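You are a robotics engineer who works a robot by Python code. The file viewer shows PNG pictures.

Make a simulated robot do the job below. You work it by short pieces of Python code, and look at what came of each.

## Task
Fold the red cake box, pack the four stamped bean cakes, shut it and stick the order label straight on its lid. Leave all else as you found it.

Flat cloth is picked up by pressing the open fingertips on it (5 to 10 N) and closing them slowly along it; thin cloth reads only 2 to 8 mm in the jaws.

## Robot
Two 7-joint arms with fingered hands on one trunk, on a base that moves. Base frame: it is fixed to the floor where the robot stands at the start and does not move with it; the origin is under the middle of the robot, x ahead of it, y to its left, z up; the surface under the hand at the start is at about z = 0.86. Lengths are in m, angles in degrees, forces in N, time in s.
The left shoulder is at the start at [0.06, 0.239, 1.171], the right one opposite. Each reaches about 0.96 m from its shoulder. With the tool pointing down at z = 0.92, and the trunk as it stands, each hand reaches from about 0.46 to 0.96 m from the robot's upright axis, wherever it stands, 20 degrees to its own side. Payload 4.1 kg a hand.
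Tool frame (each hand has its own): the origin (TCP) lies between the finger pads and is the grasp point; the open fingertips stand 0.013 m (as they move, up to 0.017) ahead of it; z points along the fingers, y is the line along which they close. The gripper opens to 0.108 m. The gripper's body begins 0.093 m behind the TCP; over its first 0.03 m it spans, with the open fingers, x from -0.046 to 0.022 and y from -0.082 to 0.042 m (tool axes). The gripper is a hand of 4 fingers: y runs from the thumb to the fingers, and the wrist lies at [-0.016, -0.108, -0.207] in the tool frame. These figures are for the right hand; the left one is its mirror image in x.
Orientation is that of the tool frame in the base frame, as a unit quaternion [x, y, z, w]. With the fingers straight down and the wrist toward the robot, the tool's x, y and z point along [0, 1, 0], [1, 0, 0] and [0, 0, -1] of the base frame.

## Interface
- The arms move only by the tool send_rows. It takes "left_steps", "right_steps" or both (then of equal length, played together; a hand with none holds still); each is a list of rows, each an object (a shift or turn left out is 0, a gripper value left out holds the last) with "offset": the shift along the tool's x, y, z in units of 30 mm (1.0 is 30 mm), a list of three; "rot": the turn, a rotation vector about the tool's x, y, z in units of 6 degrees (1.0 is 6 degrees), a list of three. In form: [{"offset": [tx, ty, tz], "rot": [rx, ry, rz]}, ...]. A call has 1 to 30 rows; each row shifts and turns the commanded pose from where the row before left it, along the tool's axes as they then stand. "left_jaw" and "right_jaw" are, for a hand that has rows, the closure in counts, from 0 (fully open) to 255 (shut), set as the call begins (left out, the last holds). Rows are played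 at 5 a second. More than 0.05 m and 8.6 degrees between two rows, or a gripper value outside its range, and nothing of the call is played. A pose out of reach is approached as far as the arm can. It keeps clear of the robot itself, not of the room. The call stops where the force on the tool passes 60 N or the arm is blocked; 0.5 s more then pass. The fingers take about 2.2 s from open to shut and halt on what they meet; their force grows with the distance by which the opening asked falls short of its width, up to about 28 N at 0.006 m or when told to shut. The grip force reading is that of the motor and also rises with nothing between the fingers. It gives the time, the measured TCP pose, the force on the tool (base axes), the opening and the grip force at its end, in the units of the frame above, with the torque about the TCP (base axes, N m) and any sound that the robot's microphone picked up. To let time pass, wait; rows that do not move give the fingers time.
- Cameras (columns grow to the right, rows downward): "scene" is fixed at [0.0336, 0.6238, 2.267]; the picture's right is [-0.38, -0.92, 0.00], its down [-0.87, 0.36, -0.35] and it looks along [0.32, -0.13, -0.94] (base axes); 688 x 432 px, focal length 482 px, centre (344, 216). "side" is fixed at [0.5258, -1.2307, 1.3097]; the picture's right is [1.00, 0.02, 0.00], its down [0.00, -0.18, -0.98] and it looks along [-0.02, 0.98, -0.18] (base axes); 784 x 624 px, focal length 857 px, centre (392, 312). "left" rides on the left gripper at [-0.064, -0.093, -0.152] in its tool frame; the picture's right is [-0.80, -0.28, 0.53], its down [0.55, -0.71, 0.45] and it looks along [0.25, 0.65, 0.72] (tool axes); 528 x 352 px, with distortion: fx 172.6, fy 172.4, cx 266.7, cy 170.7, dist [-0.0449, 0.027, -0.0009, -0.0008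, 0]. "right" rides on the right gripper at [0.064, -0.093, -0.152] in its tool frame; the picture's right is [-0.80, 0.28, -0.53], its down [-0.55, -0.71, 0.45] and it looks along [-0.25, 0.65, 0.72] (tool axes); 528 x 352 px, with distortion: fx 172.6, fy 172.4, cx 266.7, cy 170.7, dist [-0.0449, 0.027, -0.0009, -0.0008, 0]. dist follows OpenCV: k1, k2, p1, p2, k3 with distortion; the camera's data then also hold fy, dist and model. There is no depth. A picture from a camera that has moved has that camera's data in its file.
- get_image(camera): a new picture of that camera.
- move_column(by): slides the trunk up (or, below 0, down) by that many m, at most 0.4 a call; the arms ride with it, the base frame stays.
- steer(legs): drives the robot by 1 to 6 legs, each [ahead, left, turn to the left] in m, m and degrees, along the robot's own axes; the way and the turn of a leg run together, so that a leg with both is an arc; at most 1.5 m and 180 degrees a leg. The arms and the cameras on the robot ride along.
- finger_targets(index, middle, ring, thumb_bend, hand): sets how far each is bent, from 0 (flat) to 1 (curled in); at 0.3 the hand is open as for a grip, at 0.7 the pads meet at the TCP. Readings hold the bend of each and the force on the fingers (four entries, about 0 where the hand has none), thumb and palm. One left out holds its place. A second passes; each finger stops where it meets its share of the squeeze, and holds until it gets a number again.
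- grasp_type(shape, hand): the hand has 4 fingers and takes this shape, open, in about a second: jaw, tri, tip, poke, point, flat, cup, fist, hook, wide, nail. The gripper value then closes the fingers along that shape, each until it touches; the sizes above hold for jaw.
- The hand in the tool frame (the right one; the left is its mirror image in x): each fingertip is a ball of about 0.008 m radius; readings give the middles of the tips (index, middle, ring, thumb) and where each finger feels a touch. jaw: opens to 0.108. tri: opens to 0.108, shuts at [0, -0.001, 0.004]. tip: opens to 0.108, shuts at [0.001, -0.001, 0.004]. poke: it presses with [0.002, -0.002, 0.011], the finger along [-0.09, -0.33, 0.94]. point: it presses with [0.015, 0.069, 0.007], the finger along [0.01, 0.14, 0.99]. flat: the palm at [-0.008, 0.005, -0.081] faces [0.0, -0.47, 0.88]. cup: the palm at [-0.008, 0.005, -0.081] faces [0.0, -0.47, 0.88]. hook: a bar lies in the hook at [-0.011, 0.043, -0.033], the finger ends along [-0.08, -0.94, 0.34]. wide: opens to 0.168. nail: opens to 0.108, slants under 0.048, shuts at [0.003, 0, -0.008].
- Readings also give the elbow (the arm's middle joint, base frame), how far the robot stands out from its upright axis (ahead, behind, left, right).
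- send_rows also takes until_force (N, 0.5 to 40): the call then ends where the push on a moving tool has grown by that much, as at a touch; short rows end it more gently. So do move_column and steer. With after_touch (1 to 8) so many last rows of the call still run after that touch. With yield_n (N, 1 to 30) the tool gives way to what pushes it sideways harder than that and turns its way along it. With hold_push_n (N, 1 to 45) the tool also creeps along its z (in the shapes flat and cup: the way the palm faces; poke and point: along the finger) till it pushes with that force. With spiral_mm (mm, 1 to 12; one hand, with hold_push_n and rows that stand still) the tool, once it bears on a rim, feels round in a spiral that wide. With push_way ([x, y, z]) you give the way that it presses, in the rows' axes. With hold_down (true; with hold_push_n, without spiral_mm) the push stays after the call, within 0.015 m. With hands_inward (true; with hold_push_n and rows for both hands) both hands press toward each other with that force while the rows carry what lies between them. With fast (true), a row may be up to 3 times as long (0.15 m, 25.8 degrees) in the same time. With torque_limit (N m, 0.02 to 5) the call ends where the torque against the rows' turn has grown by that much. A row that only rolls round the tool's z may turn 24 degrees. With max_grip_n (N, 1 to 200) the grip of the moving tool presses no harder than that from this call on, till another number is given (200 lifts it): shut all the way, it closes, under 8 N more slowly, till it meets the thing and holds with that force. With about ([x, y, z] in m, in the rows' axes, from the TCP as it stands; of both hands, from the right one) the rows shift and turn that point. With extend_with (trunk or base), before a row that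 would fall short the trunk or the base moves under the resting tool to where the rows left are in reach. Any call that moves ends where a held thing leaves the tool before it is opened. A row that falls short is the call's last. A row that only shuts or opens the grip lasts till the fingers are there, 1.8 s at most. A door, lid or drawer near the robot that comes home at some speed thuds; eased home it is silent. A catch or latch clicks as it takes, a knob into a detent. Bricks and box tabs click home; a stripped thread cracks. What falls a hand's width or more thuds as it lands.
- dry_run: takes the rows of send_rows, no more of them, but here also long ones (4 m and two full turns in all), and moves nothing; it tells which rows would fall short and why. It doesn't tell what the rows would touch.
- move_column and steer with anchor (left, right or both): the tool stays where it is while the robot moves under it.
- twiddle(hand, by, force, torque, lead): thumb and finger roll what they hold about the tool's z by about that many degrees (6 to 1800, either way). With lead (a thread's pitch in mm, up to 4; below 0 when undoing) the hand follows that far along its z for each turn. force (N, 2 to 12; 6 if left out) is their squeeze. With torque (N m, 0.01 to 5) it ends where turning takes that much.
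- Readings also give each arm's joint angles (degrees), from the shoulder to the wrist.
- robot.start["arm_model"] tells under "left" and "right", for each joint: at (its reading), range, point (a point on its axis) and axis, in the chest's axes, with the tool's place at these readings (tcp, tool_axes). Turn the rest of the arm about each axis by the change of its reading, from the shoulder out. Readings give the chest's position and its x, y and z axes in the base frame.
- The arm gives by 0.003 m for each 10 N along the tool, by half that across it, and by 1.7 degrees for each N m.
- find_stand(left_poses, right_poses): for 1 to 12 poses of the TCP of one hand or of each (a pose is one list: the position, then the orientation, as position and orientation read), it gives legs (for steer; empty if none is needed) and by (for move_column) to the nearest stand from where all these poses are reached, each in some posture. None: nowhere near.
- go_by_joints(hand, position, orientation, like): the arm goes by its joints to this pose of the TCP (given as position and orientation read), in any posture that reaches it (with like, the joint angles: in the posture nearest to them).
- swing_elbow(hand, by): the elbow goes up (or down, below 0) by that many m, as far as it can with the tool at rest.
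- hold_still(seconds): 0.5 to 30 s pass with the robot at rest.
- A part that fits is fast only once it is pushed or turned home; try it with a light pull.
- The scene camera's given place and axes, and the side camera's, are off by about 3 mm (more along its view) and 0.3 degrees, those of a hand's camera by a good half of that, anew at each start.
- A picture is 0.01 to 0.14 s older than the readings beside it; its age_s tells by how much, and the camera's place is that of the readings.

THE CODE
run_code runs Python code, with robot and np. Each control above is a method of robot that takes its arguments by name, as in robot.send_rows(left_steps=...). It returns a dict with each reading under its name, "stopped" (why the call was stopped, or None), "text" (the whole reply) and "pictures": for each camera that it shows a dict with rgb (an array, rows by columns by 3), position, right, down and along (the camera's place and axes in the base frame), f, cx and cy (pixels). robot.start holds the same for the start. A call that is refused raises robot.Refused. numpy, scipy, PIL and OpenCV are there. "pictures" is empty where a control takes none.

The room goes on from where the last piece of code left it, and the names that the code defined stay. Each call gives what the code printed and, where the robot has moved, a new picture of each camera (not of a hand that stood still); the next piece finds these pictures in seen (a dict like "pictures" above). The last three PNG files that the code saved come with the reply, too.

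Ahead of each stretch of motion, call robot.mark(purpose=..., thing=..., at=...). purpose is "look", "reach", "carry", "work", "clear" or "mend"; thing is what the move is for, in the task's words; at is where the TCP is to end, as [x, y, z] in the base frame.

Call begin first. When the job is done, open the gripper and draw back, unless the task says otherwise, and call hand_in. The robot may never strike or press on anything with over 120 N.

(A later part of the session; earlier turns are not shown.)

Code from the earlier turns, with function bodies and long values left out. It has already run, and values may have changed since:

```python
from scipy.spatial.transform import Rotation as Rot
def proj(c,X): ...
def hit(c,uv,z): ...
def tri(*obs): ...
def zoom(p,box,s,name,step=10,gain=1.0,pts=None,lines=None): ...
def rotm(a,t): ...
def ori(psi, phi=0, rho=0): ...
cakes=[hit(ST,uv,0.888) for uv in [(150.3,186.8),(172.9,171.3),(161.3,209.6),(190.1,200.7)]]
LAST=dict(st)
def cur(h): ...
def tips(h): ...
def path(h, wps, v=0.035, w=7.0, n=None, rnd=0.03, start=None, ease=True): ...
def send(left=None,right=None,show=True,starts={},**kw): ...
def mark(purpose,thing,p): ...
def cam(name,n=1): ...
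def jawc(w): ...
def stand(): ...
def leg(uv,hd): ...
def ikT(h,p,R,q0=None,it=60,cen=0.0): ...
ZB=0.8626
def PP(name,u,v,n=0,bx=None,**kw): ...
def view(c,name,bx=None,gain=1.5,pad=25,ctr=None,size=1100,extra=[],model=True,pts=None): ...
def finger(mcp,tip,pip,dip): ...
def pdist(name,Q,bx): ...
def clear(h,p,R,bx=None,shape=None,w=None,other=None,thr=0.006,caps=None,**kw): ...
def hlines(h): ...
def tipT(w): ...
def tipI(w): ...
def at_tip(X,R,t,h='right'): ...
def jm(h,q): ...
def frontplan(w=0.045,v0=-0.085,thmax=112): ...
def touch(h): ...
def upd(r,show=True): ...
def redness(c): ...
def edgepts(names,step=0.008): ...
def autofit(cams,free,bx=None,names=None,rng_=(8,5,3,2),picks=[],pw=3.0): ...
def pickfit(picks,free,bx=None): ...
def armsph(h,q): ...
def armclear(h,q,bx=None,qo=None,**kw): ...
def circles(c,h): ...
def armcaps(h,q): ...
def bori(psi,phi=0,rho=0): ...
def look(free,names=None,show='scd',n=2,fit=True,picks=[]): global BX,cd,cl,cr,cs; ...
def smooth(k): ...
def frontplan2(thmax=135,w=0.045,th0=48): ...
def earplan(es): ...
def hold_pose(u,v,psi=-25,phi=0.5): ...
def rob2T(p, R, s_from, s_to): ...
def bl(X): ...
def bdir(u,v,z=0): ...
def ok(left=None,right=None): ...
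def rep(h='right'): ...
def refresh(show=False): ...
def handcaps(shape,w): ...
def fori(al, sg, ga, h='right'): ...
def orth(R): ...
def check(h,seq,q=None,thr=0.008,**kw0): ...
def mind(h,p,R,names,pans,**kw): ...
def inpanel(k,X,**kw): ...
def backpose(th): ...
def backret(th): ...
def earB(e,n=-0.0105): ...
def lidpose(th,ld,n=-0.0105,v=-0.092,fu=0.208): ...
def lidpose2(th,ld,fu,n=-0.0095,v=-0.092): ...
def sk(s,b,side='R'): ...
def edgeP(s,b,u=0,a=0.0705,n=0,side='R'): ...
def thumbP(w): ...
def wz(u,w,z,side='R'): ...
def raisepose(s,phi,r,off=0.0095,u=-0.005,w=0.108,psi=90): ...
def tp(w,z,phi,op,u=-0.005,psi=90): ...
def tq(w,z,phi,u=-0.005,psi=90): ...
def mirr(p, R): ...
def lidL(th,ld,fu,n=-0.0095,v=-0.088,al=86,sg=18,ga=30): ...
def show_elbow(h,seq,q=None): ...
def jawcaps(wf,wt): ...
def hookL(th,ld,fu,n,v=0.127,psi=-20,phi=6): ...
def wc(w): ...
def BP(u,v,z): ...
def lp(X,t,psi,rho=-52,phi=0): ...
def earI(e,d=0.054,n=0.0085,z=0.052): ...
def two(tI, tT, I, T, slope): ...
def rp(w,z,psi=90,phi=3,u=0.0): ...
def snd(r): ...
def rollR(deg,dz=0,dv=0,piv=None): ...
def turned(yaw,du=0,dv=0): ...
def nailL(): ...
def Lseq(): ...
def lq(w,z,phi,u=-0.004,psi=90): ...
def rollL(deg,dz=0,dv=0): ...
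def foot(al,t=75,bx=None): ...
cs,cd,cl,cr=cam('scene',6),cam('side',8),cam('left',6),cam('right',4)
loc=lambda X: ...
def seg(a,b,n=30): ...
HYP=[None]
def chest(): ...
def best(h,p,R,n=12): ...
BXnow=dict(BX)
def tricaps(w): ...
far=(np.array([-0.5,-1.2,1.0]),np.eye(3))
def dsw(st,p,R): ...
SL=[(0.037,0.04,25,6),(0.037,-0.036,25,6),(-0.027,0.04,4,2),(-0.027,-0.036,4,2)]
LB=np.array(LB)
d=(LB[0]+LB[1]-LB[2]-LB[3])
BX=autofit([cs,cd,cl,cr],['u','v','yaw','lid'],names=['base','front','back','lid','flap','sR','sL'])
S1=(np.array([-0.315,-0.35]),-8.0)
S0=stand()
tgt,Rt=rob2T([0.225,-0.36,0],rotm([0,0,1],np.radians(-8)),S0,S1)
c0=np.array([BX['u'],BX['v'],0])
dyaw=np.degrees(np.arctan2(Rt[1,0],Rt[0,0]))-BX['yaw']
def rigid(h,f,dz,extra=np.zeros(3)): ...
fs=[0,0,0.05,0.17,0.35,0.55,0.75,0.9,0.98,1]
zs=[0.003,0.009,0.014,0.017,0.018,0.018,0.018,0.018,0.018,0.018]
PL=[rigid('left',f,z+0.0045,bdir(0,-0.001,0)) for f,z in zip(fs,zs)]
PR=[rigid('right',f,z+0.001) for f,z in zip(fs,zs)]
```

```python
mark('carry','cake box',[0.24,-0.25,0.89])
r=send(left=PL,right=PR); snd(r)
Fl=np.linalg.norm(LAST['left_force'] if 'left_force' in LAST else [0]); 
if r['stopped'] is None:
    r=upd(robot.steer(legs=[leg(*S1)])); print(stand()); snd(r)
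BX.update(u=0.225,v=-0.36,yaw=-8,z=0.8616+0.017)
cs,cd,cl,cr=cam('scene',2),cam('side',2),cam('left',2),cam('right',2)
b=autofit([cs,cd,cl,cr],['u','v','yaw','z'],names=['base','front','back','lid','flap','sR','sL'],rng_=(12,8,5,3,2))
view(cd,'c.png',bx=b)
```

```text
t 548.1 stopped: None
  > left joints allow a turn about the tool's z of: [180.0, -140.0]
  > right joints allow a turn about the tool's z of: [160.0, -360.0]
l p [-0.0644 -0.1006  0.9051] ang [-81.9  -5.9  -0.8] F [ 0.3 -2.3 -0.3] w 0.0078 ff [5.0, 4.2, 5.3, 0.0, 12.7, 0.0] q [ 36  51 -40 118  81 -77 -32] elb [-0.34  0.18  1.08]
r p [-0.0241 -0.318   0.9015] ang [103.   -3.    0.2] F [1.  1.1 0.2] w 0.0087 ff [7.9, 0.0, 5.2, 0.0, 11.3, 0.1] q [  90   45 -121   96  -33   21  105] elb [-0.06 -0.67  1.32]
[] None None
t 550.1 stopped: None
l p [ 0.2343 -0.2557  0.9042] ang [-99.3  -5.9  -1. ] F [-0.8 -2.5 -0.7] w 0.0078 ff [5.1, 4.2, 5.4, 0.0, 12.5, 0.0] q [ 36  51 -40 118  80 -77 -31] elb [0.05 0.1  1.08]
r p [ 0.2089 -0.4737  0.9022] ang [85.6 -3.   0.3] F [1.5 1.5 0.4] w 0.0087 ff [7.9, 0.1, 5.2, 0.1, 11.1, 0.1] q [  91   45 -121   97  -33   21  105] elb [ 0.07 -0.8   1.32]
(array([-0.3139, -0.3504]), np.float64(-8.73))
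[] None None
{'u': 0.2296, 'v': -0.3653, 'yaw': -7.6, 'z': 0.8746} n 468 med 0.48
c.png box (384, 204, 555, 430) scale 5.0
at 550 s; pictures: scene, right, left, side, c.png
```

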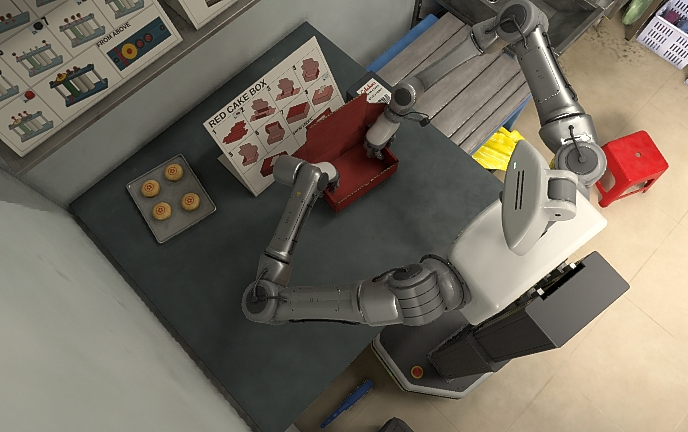

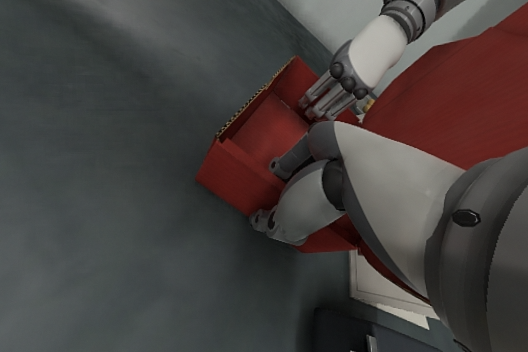

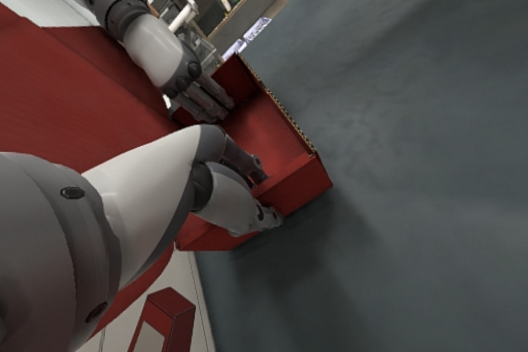

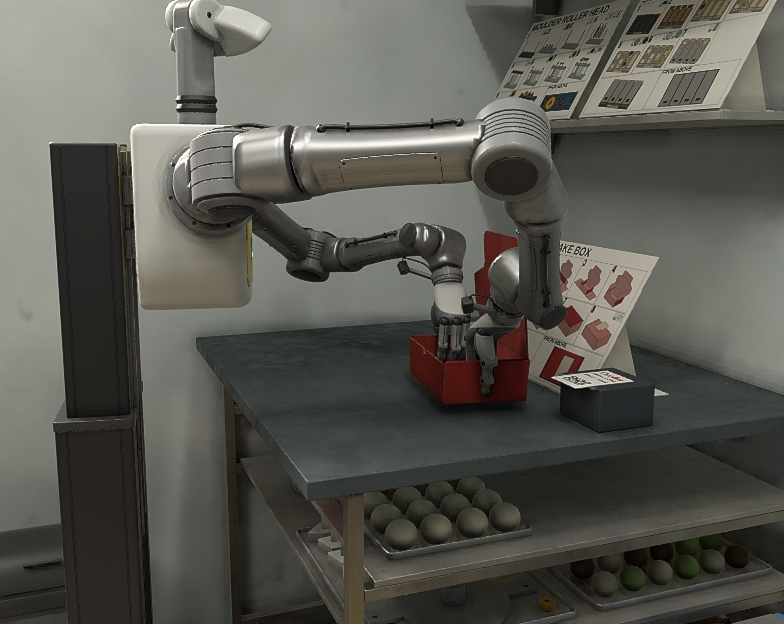

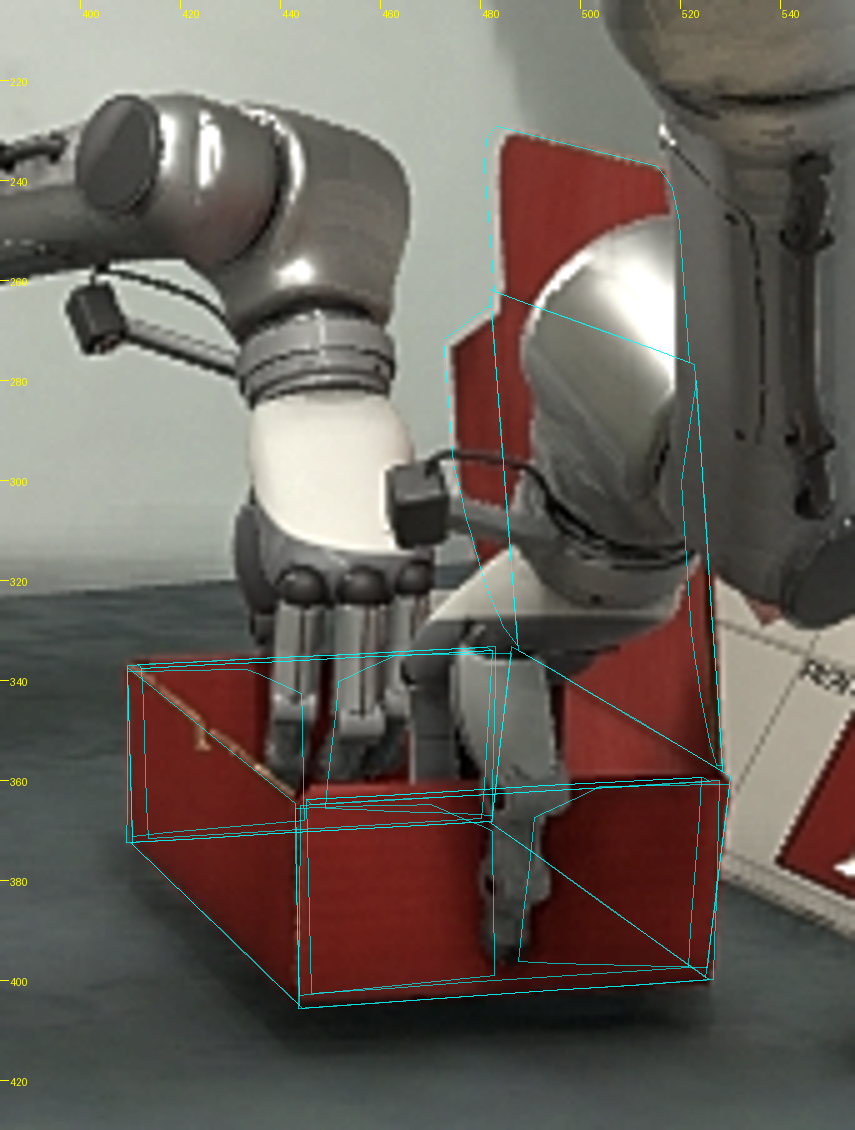

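```python
pl,Rl=cur('left'); pr,Rr=cur('right')
dz=[0.004,0.008,0.011,0.013,0.0145,0.0158]
r=send(left=[(pl-[0,0,d],Rl) for d in dz],right=[(pr-[0,0,d],Rr) for d in dz],until_force=5); snd(r)
BX.update(u=0.2296,v=-0.3653,yaw=-7.8,z=ZB-0.001)
print(LAST['left_shape'],LAST['right_shape'])
pl,Rl=cur('left'); pr,Rr=cur('right')
UL=(pl+bdir(-0.012,0.008,0.105),bori(-88,3)); UR=(pr+bdir(-0.03,-0.008,0.105),bori(90,3))
for h,U in (('left',UL),('right',UR)):
    for x in path(h,[U],n=6): print(h,clear(h,*x,shape='jaw',w=0.055,thr=0.01))
```

```text
t 551.6 stopped: None
  > left joints allow a turn about the tool's z of: [180.0, -120.0]
  > right joints allow a turn about the tool's z of: [160.0, -360.0]
l p [ 0.2337 -0.2545  0.89  ] ang [-99.9  -6.   -1. ] F [-0.7 -0.8  1.1] w 0.0078 ff [3.6, 2.9, 9.9, 0.0, 15.5, 0.0] q [ 35  50 -41 117  80 -76 -33] elb [0.05 0.09 1.08]
r p [ 0.2074 -0.4724  0.8854] ang [85.7 -3.   0.2] F [1.2 0.7 0.3] w 0.0088 ff [7.3, 0.0, 5.5, 0.0, 11.6, 0.0] q [  89   44 -120   95  -33   21  104] elb [ 0.07 -0.8   1.3 ]
[] None None
fingers fingers
left | other m1-m1 98
left | other m1-m1 104
left | other m1-palm 109
left | other m1-palm 115
left | other m1-palm 124
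left | other m2-palm 129
right flange-wR -7, palm-wR 2, | other m1-m1 98
right flange-wR 4, palm-wR 4, | other m1-m1 102
right | other m1-palm 106
right | other m1-palm 110
right | other m1-palm 118
right | other m1-palm 123
at 552 s; pictures: scene, right, left, side
```

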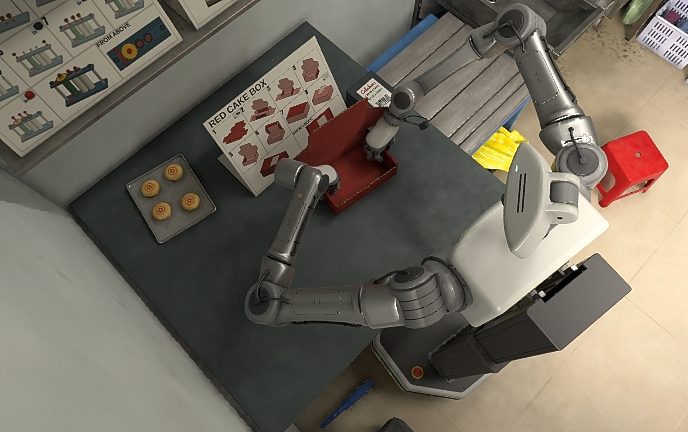

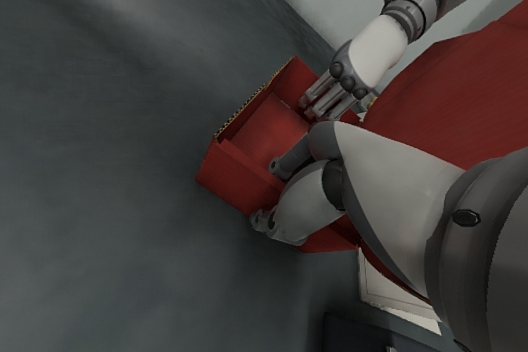

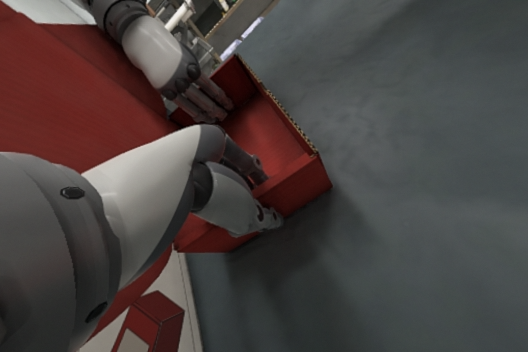

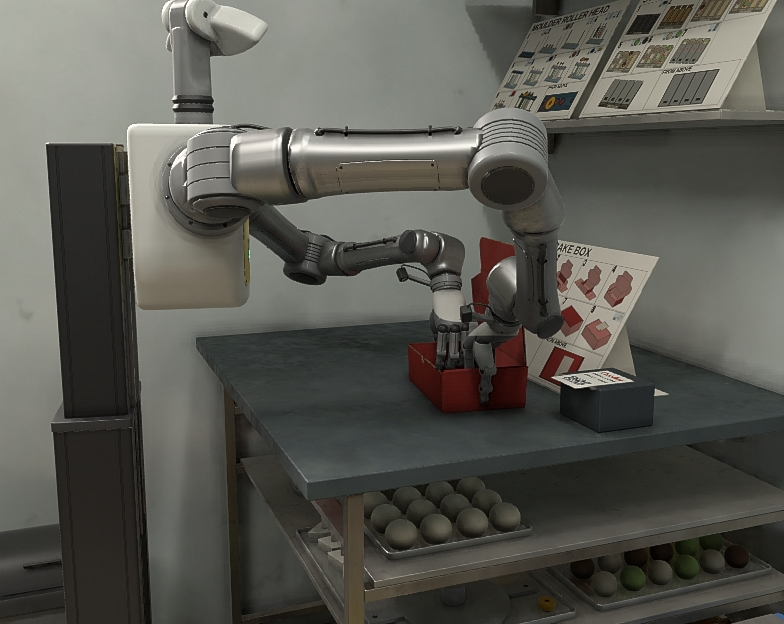

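```python
mark('clear','cake box',UL[0])
pl,Rl=cur('left'); pr,Rr=cur('right')
r=send(left=[(pl,Rl)]*4,right=[(pr,Rr)]*4,left_jaw=jawc(0.06),right_jaw=jawc(0.06)); snd(r)
print(LAST['left_shape'],LAST['left_fingertips'],LAST['right_shape'],LAST['right_fingertips'])
if min(LAST['left_width'],LAST['right_width'])>0.03:
    UL2=(np.array([0.19,-0.10,1.02]),ori(-65,3))
    UR2=(np.array([0.12,-0.54,1.01]),bori(90,3))
    PL=path('left',[UL,UL2],v=0.025,w=6,n=12); PR=path('right',[UR,UR2],v=0.02,n=12)
    if ok(left=PL,right=PR):
        r=send(left=PL,right=PR); snd(r)
cs,cd,cl,cr=cam('scene',3),cam('side',3),cam('left',3),cam('right',3)
BX=autofit([cs,cd,cl,cr],['u','v','yaw','lid','wR'],names=['base','front','back','lid','flap','sR','sL','wL','wR'])
view(cs,'a.png'); view(cd,'c.png')
```

```text
t 554.7 stopped: None
  > left joints allow a turn about the tool's z of: [180.0, -120.0]
  > right joints allow a turn about the tool's z of: [160.0, -360.0]
l p [ 0.2334 -0.2549  0.889 ] ang [-99.3  -5.9  -1.1] F [ 0.5 -0.1 -0.5] w 0.0604 ff [0.1, 0.0, 0.1, 0.0, 0.0, 0.0] q [ 35  50 -41 117  79 -76 -33] elb [0.05 0.09 1.07]
r p [ 0.2067 -0.4734  0.8863] ang [85.6 -3.   0.3] F [-0.2  0.1  0.6] w 0.0614 ff [0.0, 0.1, 0.0, 0.1, 0.0, 0.0] q [  89   44 -121   95  -33   21  104] elb [ 0.07 -0.79  1.3 ]
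[] None None
jaw [[-0.0097, 0.0376, 0.0041], [0.0099, 0.0378, 0.0039], [0.0261, 0.0383, -0.0005], [0.0043, -0.0383, 0.0023]] jaw [[0.009, 0.0386, 0.0041], [-0.0096, 0.0374, 0.0036], [-0.0278, 0.038, -0.0008], [-0.004, -0.0392, 0.0027]]
t 557.6 stopped: None
  > left joints allow a turn about the tool's z of: [200.0, -20.0]
  > right joints allow a turn about the tool's z of: [30.0, -360.0]
l p [ 0.1908 -0.0993  1.0222] ang [-65.2   3.3   0.2] F [0.5 0.5 0.6] w 0.0603 ff [0.0, 0.1, 0.0, 0.0, 0.0, 0.0] q [  4  78  -4 137  88 -59 -10] elb [-0.11  0.24  1.19]
r p [ 0.1207 -0.54    1.0101] ang [82.1  3.2 -0.1] F [-0.3  0.1 -1. ] w 0.0614 ff [0.0, 0.1, 0.0, 0.0, 0.0, 0.0] q [  97   69 -122  119  -36   21  105] elb [-0.04 -0.9   1.39]
[] None None
{'u': 0.2275, 'v': -0.3623, 'yaw': -7.8, 'lid': 11.5, 'wR': 23.8} n 763 med 0.36
a.png box (263, 72, 423, 241) scale 6.5
c.png box (382, 210, 552, 437) scale 5.0
at 558 s; pictures: scene, right, left, side, a.png, c.png
```

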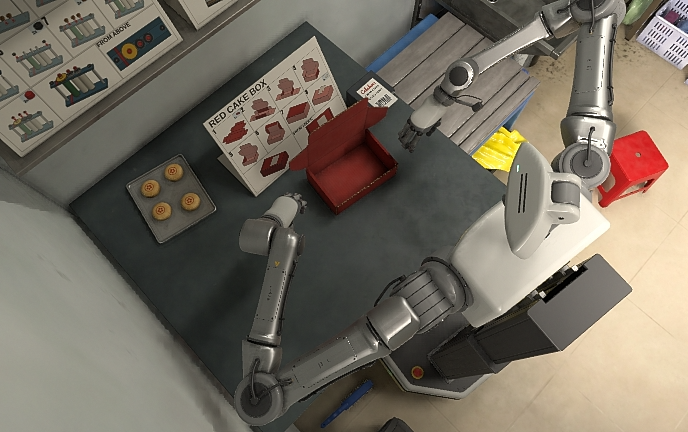

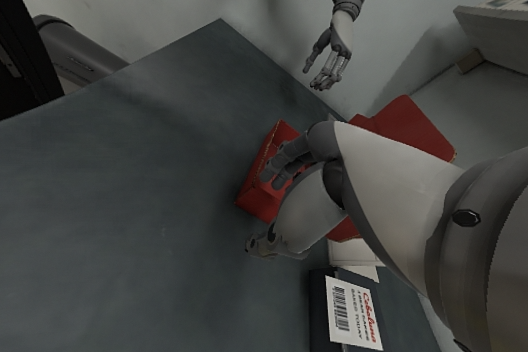

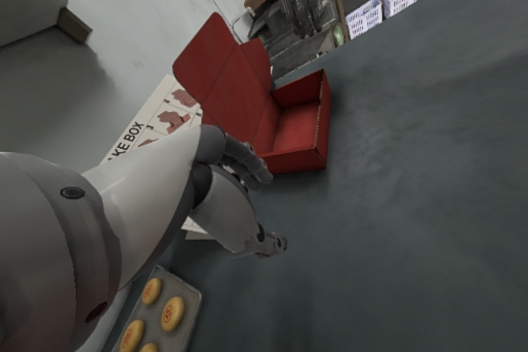

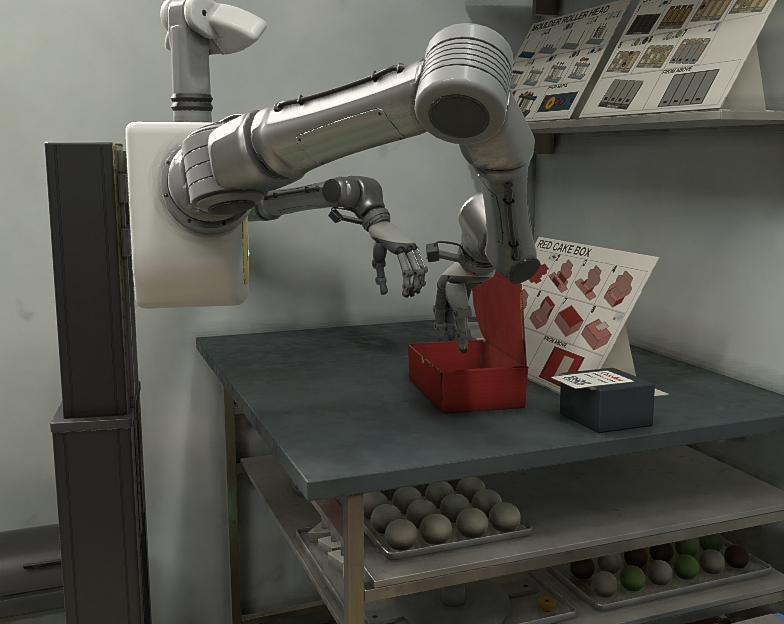

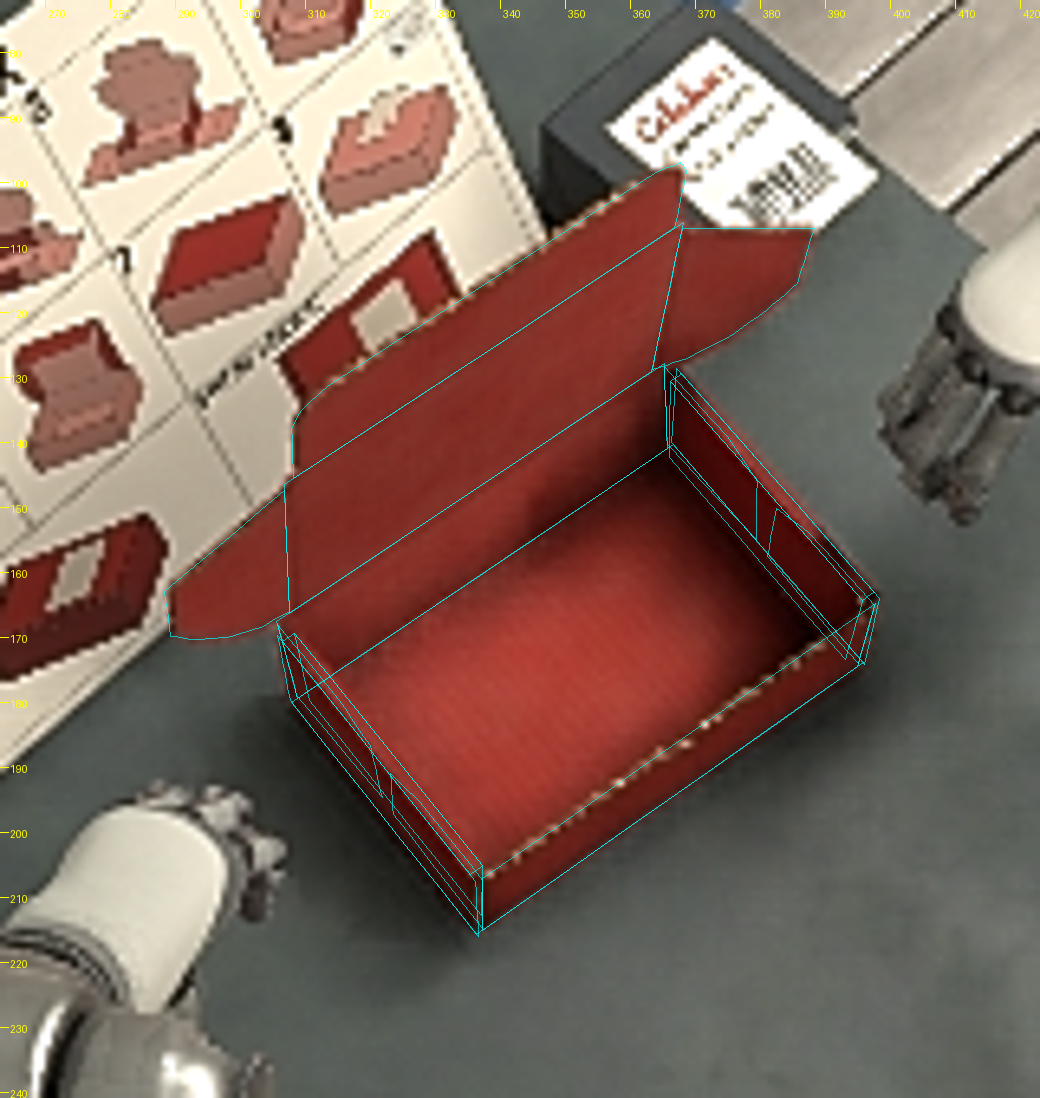

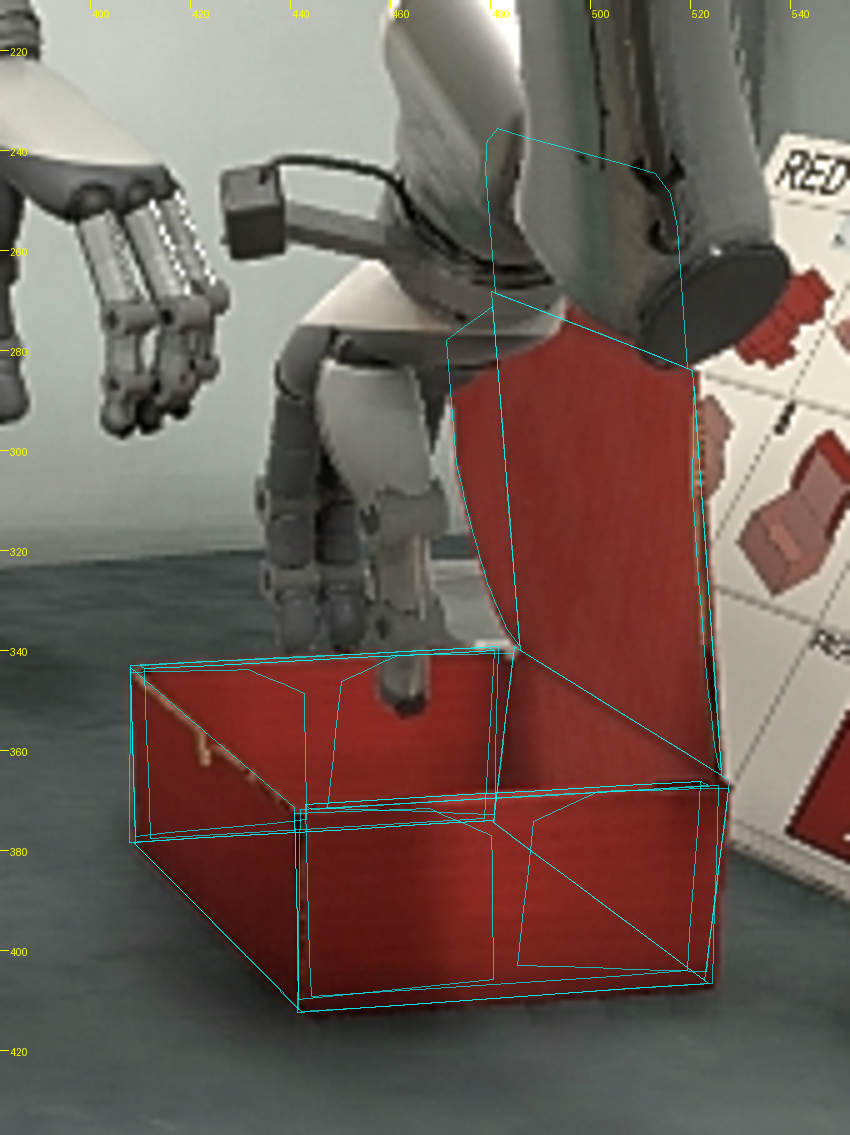

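```python
CK={'A':np.array([0.644,0.1217]),'B':np.array([0.6375,0.0342]),'C':np.array([0.557,0.143]),'D':np.array([0.5195,0.0596])}
PRE=(np.array([0.475,0.055,0.975]),ori(-15,2,4))
P1=path('left',[(np.array([0.30,0.0,1.02]),ori(-40,3,2)),PRE],v=0.035,w=7,rnd=0.08)
q=check('left',[(i,x,{}) for i,x in enumerate(P1)][::3]+[('end',PRE,{})],thr=0.03)
if ok(left=P1):
    mark('reach','first bean cake',[*CK['D'],0.877])
    r=upd(robot.grasp_type(shape='tri',hand='left'),False); print(LAST['left_fingertips'],LAST['left_width'])
    r=send(left=P1,left_jaw=jawc(0.085),max_grip_n=200); print(LAST['left_fingertips'])
    r=upd(robot.steer(legs=[[0,0,-22.3]],anchor='left')); print(stand())
    cs,cl=cam('scene',3),cam('left',4)
    zoom(cl,(130,100,430,352),3.5,'a.png',gain=1.6,step=20,pts=[[*c,0.888] for c in CK.values()])
```

```text
0 | other i1-m1 348 || j4:10  [  4  78  -4 134  87 -59  -9] arm: table 254 box 277(wL) other 352 wall 44
3 | other i1-m1 438 || j4:21  [  7  77  -6 123  78 -58  -1] arm: table 249 box 275(wL) other 352 wall 49
6 | other cam-m1 487 || j4:35  [ 19  71 -15 109  68 -60   7] arm: table 227 box 240(wL) other 352 wall 73
9 | other cam-m1 510 || j6:54  [ 32  62 -23  89  57 -61  12] arm: table 204 box 207(wL) other 351 wall 122
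end | other cam-m1 517 || j6:54  [ 34  60 -25  85  55 -61  12] arm: table 202 box 204(wL) other 351 wall 132
[[-0.0095, 0.0605, 0.0041], [0.0093, 0.0611, 0.0044], [0.0273, -0.0094, -0.0539], [0.0077, -0.0609, 0.0024]] 0.1023
t 561.3 stopped: None
  > left joints allow a turn about the tool's z of: [70.0, -140.0]
l p [0.4721 0.057  0.9741] ang [-15.    1.9   3.9] F [ 0.8  1.  -0.1] w 0.0856 ff [0.1, 0.1, 0.0, 0.0, 0.0, 0.0] q [ 33  61 -23  87  55 -61  12] elb [0.03 0.15 1.13]
r p [ 0.1199 -0.5386  1.0095] ang [82.1  3.1 -0. ] F [-0.2  0.8  0.4] w 0.0614 ff [0.0, 0.1, 0.0, 0.1, 0.0, 0.0] q [  97   69 -122  119  -36   21  106] elb [-0.04 -0.9   1.39]
[[-0.0087, 0.0502, 0.0048], [0.0102, 0.0493, 0.0053], [0.027, -0.0082, -0.0593], [0.0064, -0.0503, 0.0024]]
t 565.3 stopped: None
l p [0.4737 0.055  0.9752] ang [-14.9   2.    4.2] F [ 0.1 -0.1  0.4] w 0.0856 ff [0.1, 0.0, 0.2, 0.1, 0.1, 0.1] q [-21  78  14  97  63 -49  19] elb [0.03 0.16 1.19]
r p [ 0.0169 -0.69    1.009 ] ang [59.7  3.1  0.2] F [-0.8 -0.1  0.2] w 0.0614 ff [0.1, 0.0, 0.0, 0.0, 0.1, 0.0] q [  97   69 -122  119  -36   21  105] elb [-0.27 -0.96  1.39]
(array([-0.3152, -0.3519]), np.float64(-30.83))
at 565 s; pictures: scene, right, left, side, a.png
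```

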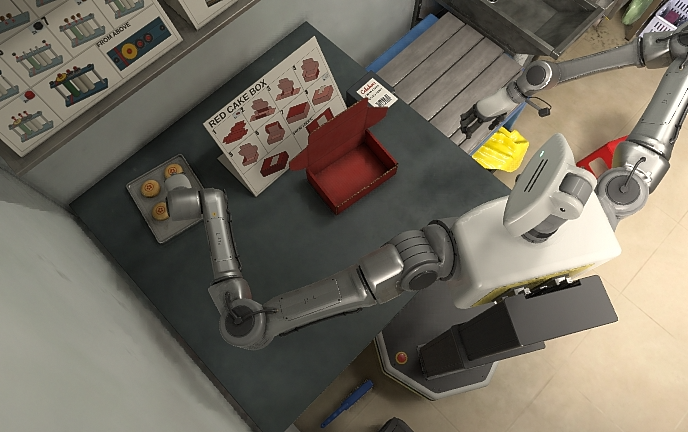

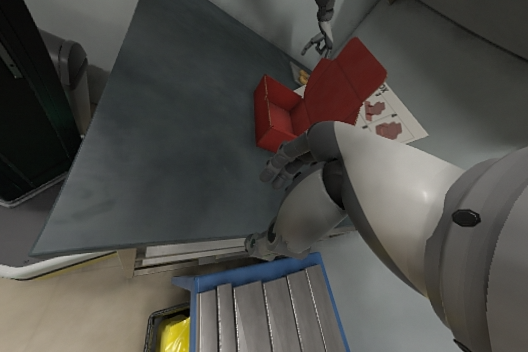

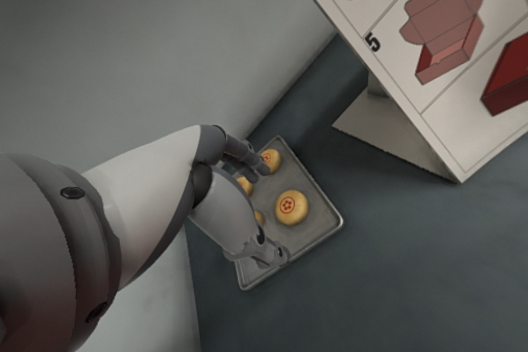

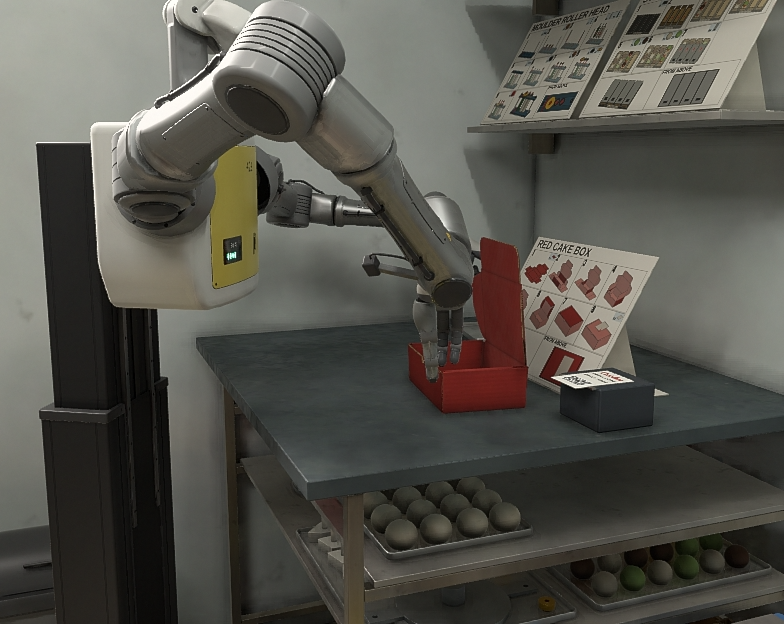

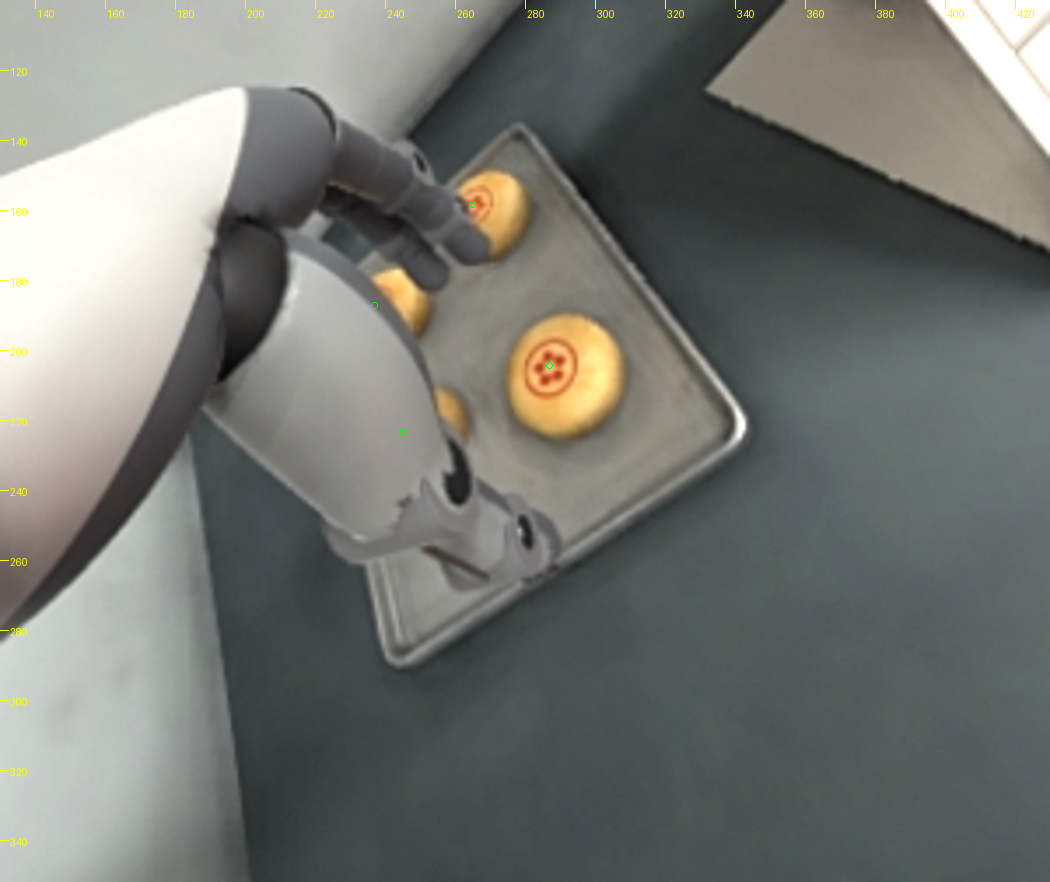

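```python
cl=cam('left',8)
zoom(cl,(265,180,350,250),12,'a.png',gain=1.6,step=5)
X,e=tri((cs,(189.3,200.4)),(cl,(287.3,204.8))); print('stamp',X.round(4),e)
print('tray corner',tri((cs,(215.5,208.5)),(cl,(341.5,221))))
import cv2
def cakemask(c,ctr,rad=30):
    a=c['rgb'].astype(float); m=((a[...,0]-a[...,2])>0.30*a[...,0])&(a[...,0]>60)
    q=proj(c,np.array(ctr)); n,lab=cv2.connectedComponents(m.astype(np.uint8)); k=lab[int(q[1]),int(q[0])]
    return lab==k
M=cakemask(cl,[*CK['D'],0.88]); cn=max(cv2.findContours(M.astype(np.uint8),cv2.RETR_EXTERNAL,cv2.CHAIN_APPROX_NONE)[0],key=len)[:,0]+0.5
for z in (0.870,0.875,0.880):
    H=np.array([hit(cl,p,z) for p in cn]); el=cv2.fitEllipse((H[:,:2]*1000).astype(np.float32)); print(z,np.round(el[0],1),np.round(el[1],1),round(el[2]))
```

```text
stamp [0.5195 0.0599 0.8866] [0.00023355702858189218, 0.00023355702858194336]
tray corner (array([0.4479, 0.0187, 0.8722]), [0.00023860522316155184, 0.00023860522316161023])
0.87 [523.7  61.6] [61.1 67.6] 112
0.875 [520.4  60.6] [59.8 66.2] 112
0.88 [517.1  59.5] [58.6 64.9] 112
at 565 s; pictures: a.png
```

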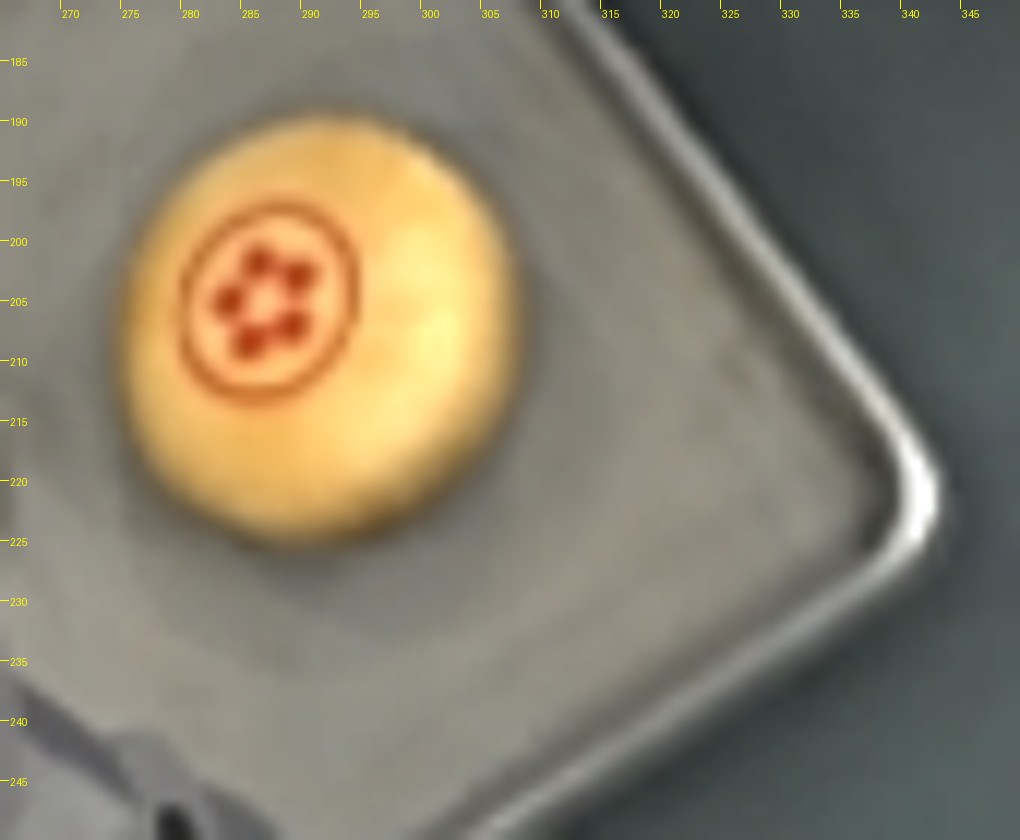

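```python
GC=np.array([0.002,0.0005,0.003])   # cake centre in the tool frame
def cakepose(X,R): return (np.array(X)-R@GC,R)
CK['D']=np.array([0.520,0.060])
G=cakepose([*CK['D'],0.8742],ori(-40,2,4))
P1=path('left',[(G[0]+[0,0,0.04],G[1]),G],v=0.016,w=6,rnd=0.02)
print(len(P1))
if ok(left=P1):
    r=send(left=P1,left_jaw=jawc(0.075),until_force=None) if False else send(left=P1,left_jaw=jawc(0.075))
    print(tips('left').round(4),touch('left'))
    cl=cam('left',3); zoom(cl,(200,120,360,290),6,'a.png',gain=1.6,step=20,pts=[[*CK['D'],0.887]])
```

```text
9
t 567.5 stopped: None
  > left joints allow a turn about the tool's z of: [30.0, -170.0]
l p [0.5178 0.0588 0.8776] ang [-39.9   2.    4.1] F [0.2 0.1 3.1] w 0.0751 ff [0.0, 0.0, 0.0, 0.0, 2.3, 0.0] q [  2  70   1  68  90 -51 -38] elb [0.09 0.11 1.14]
r p [ 0.0168 -0.6901  1.009 ] ang [59.7  3.1  0.2] F [ 0.4 -0.3  0.5] w 0.0614 ff [0.0, 0.0, 0.1, 0.1, 0.0, 0.0] q [  97   69 -122  119  -36   21  105] elb [-0.27 -0.96  1.39]
[[0.5471 0.0233 0.8747]
 [0.5589 0.0379 0.8758]
 [0.5249 0.0831 0.9395]
 [0.4857 0.092  0.8733]] [None, None, None, array([0.4809, 0.093 , 0.8646])]
at 568 s; pictures: scene, left, side, a.png
```

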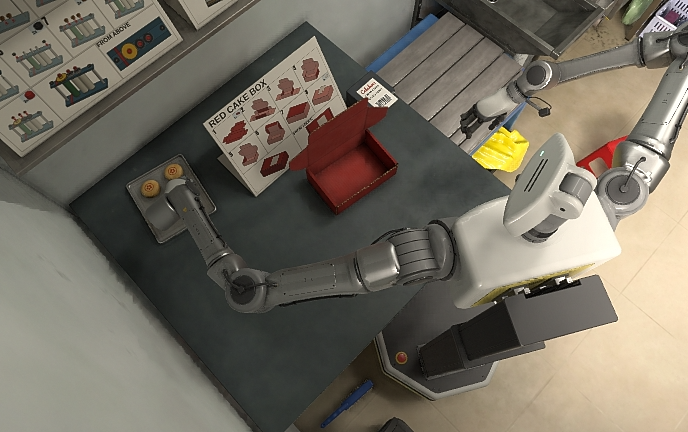

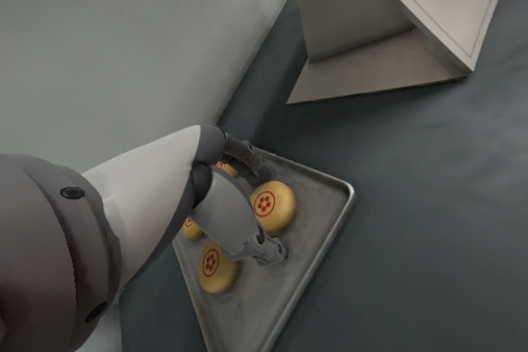

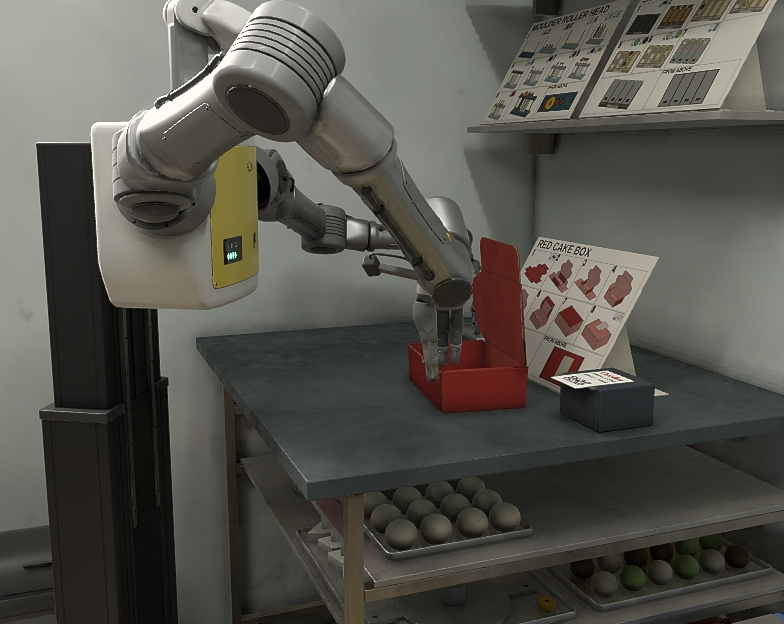

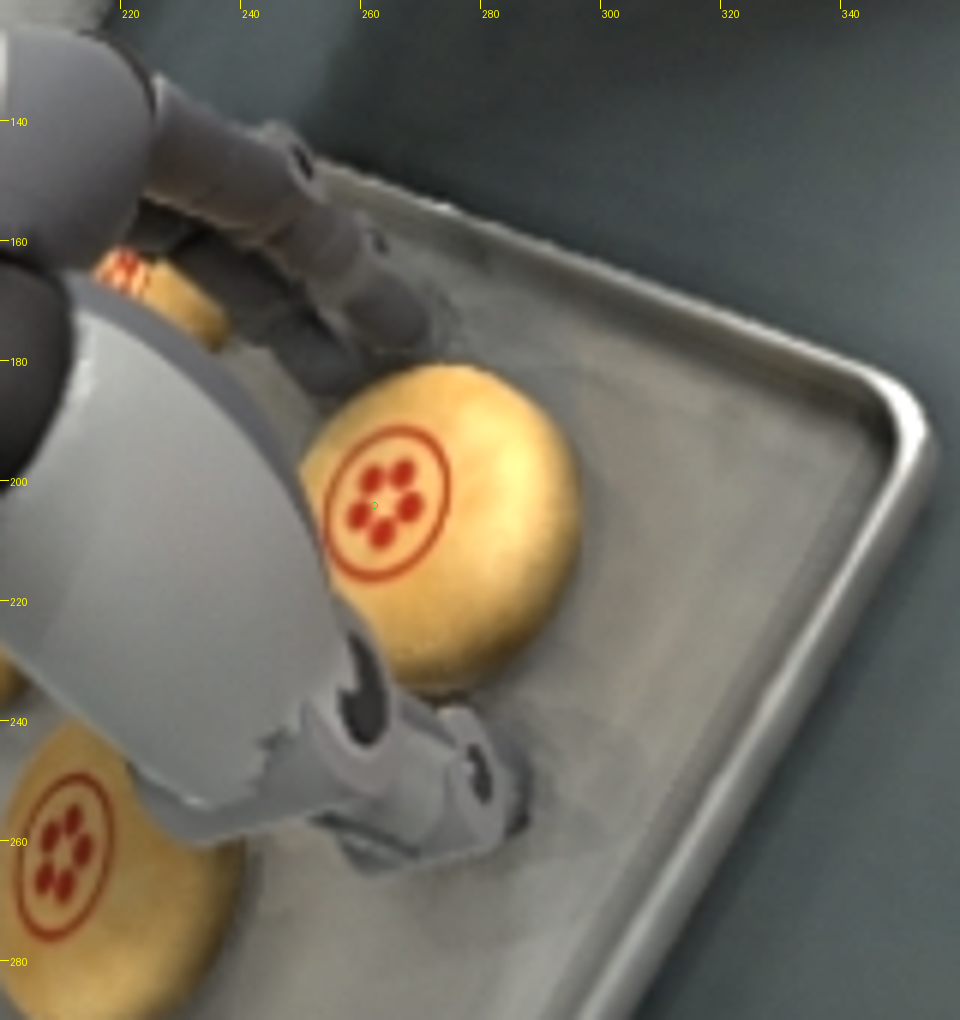

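```python
p,R=cur('left')
r=send(left=[(p+[0,0,0.0022],R)]*2,left_jaw=255,max_grip_n=5); print(tips('left').round(4),touch('left'),LAST['left_fingertips'])
def carry(slot,rho,phi,psi=-93,hi=0.972):
    p,R=cur('left'); Rp=bori(psi,phi,rho)
    a=Rot.from_matrix(R).as_euler('zyx'); psi0=np.degrees(np.arctan2(*(R[:2,1])[::-1]))
    def Ro(f): return rotm([0,0,1],np.radians((psi+BX['yaw']-psi0)*f))@R
    Rp=Ro(1); X=BP(*slot,0); X[2]=0.8626+0.0115
    end=cakepose(X,Rp)
    W=[(p+[0,0,0.045],R),(np.array([0.40,0.015,hi-0.012]),Ro(0.35)),(np.array([0.255,-0.12,hi]),Ro(0.8)),(np.array([*(end[0]+bdir(-0.004,0.012,0))[:2],hi]),Rp),(end[0]+[0,0,0.045],Rp),(end[0]+[0,0,0.006],Rp)]
    return W,end
W,END=carry((-0.026,-0.036),4,2)
P1=path('left',W,v=0.032,w=7.5,rnd=0.04); print(len(P1))
q=check('left',[(i,x,{}) for i,x in enumerate(P1)][6:],thr=0.02,caps=tricaps(0.06))
print(ok(left=P1))
```

```text
t 569.1 stopped: None
  > left joints allow a turn about the tool's z of: [30.0, -170.0]
l p [0.5172 0.0603 0.8777] ang [-39.8   1.9   4.1] F [ 0.5 -0.2 -1. ] w 0.0517 ff [2.1, 2.5, 0.1, 0.0, 4.6, 0.0] q [  2  70   2  69  90 -51 -38] elb [0.09 0.11 1.14]
r p [ 0.0169 -0.6898  1.0091] ang [59.9  3.1  0.2] F [0.  0.1 0.3] w 0.0614 ff [0.1, 0.0, 0.1, 0.0, 0.0, 0.1] q [  97   69 -122  119  -36   21  105] elb [-0.27 -0.96  1.39]
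[[0.5369 0.0317 0.8732]
 [0.5485 0.0481 0.8757]
 [0.5243 0.0835 0.9423]
 [0.4926 0.0847 0.8743]] [array([0.5329, 0.0367, 0.8738]), array([0.5429, 0.0497, 0.8755]), None, array([0.4965, 0.0806, 0.8735])] [[-0.0097, 0.0334, 0.0049], [0.0104, 0.0318, 0.0038], [0.027, -0.0073, -0.0631], [0.0028, -0.0346, 0.0025]]
24
6 | other palm-m1 665 || j1:37  [-29  77  25 101 104 -56 -46] arm: table 256 box 234(wL) other 352 wall 104
7 | other i1-m1 634 || j1:34  [-32  77  27 107 104 -57 -47] arm: table 258 box 223(wL) other 352 wall 101
8 | other i1-m1 603 || j1:32  [-34  76  28 112 104 -57 -47] arm: table 260 box 214(wL) other 352 wall 98
9 | other i1-m1 572 || j4:28  [-35  76  29 116 104 -58 -47] arm: table 262 box 207(wL) other 352 wall 96
10 | other m1-m1 541 || j4:23  [-36  76  29 121 104 -58 -48] arm: table 263 box 201(wL) other 352 wall 94
11 | other m1-m1 508 || j4:19  [-36  76  28 125 104 -58 -48] arm: table 265 box 192(wL) other 352 wall 95
12 | other m1-m1 477 || j4:15  [-35  78  25 129 102 -56 -45] arm: table 266 box 175(wL) other 352 wall 97
13 | other m1-m1 445 || j4:12  [-31  80  20 132  99 -53 -40] arm: table 267 box 153(wL) other 352 wall 103
14 | other m1-m1 413 || j4:9  [-26  82  14 135  96 -50 -35] arm: table 267 box 132(wL) other 352 wall 111
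15 | other m1-m1 381 || j4:7  [-19  84   5 137  92 -48 -30] arm: table 268 box 116(wL) other 352 wall 122
16 | other m1-m1 350 || j4:5  [-10  83  -3 139  87 -48 -25] arm: table 268 box 92(flap) other 352 wall 135
17 | other m1-m1 318 || j4:4  [ -1  81 -11 140  83 -51 -20] arm: table 267 box 68(flap) other 352 wall 152
18 | other m1-m1 287 || j4:3  [  6  77 -17 141  78 -55 -15] arm: table 242 box 48(flap) other 352 wall 173
19 | other m1-m1 256 || j4:3  [ 12  72 -23 141  75 -58 -12] arm: table 217 box 36(flap) other 352 wall 198
20 | other m1-m1 238 || j4:4  [ 15  68 -27 140  71 -60 -11] arm: table 194 box 29(flap) other 352 wall 218
21 | other m1-m1 238 || j4:6  [ 15  64 -30 138  67 -60 -12] arm: table 172 box 27(flap) other 339 wall 228
22 m1-eFR 16, m2-eFR 17, m1-sR 18, m2-sR 19, m1-tR 11, m2-tR 12, m1-iR 11, m2-iR 12, | other palm-m1 244 || j4:9  [ 13  62 -32 135  63 -58 -14] arm: table 153 box 30(flap) other 329 wall 232
23 i3-base 9, m3-base 10, t3-base 9, m1-eFR 14, m2-eFR 15, m1-sR 18, m2-sR 19, m1-tR 14, m2-tR 15, m1-iR 11, m2-iR 12, i3-table 12, | other palm-m1 248 || j4:10  [ 12  61 -34 134  62 -57 -16] arm: table 145 box 31(flap) other 326 wall 234
True
at 569 s; pictures: scene, left, side
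```

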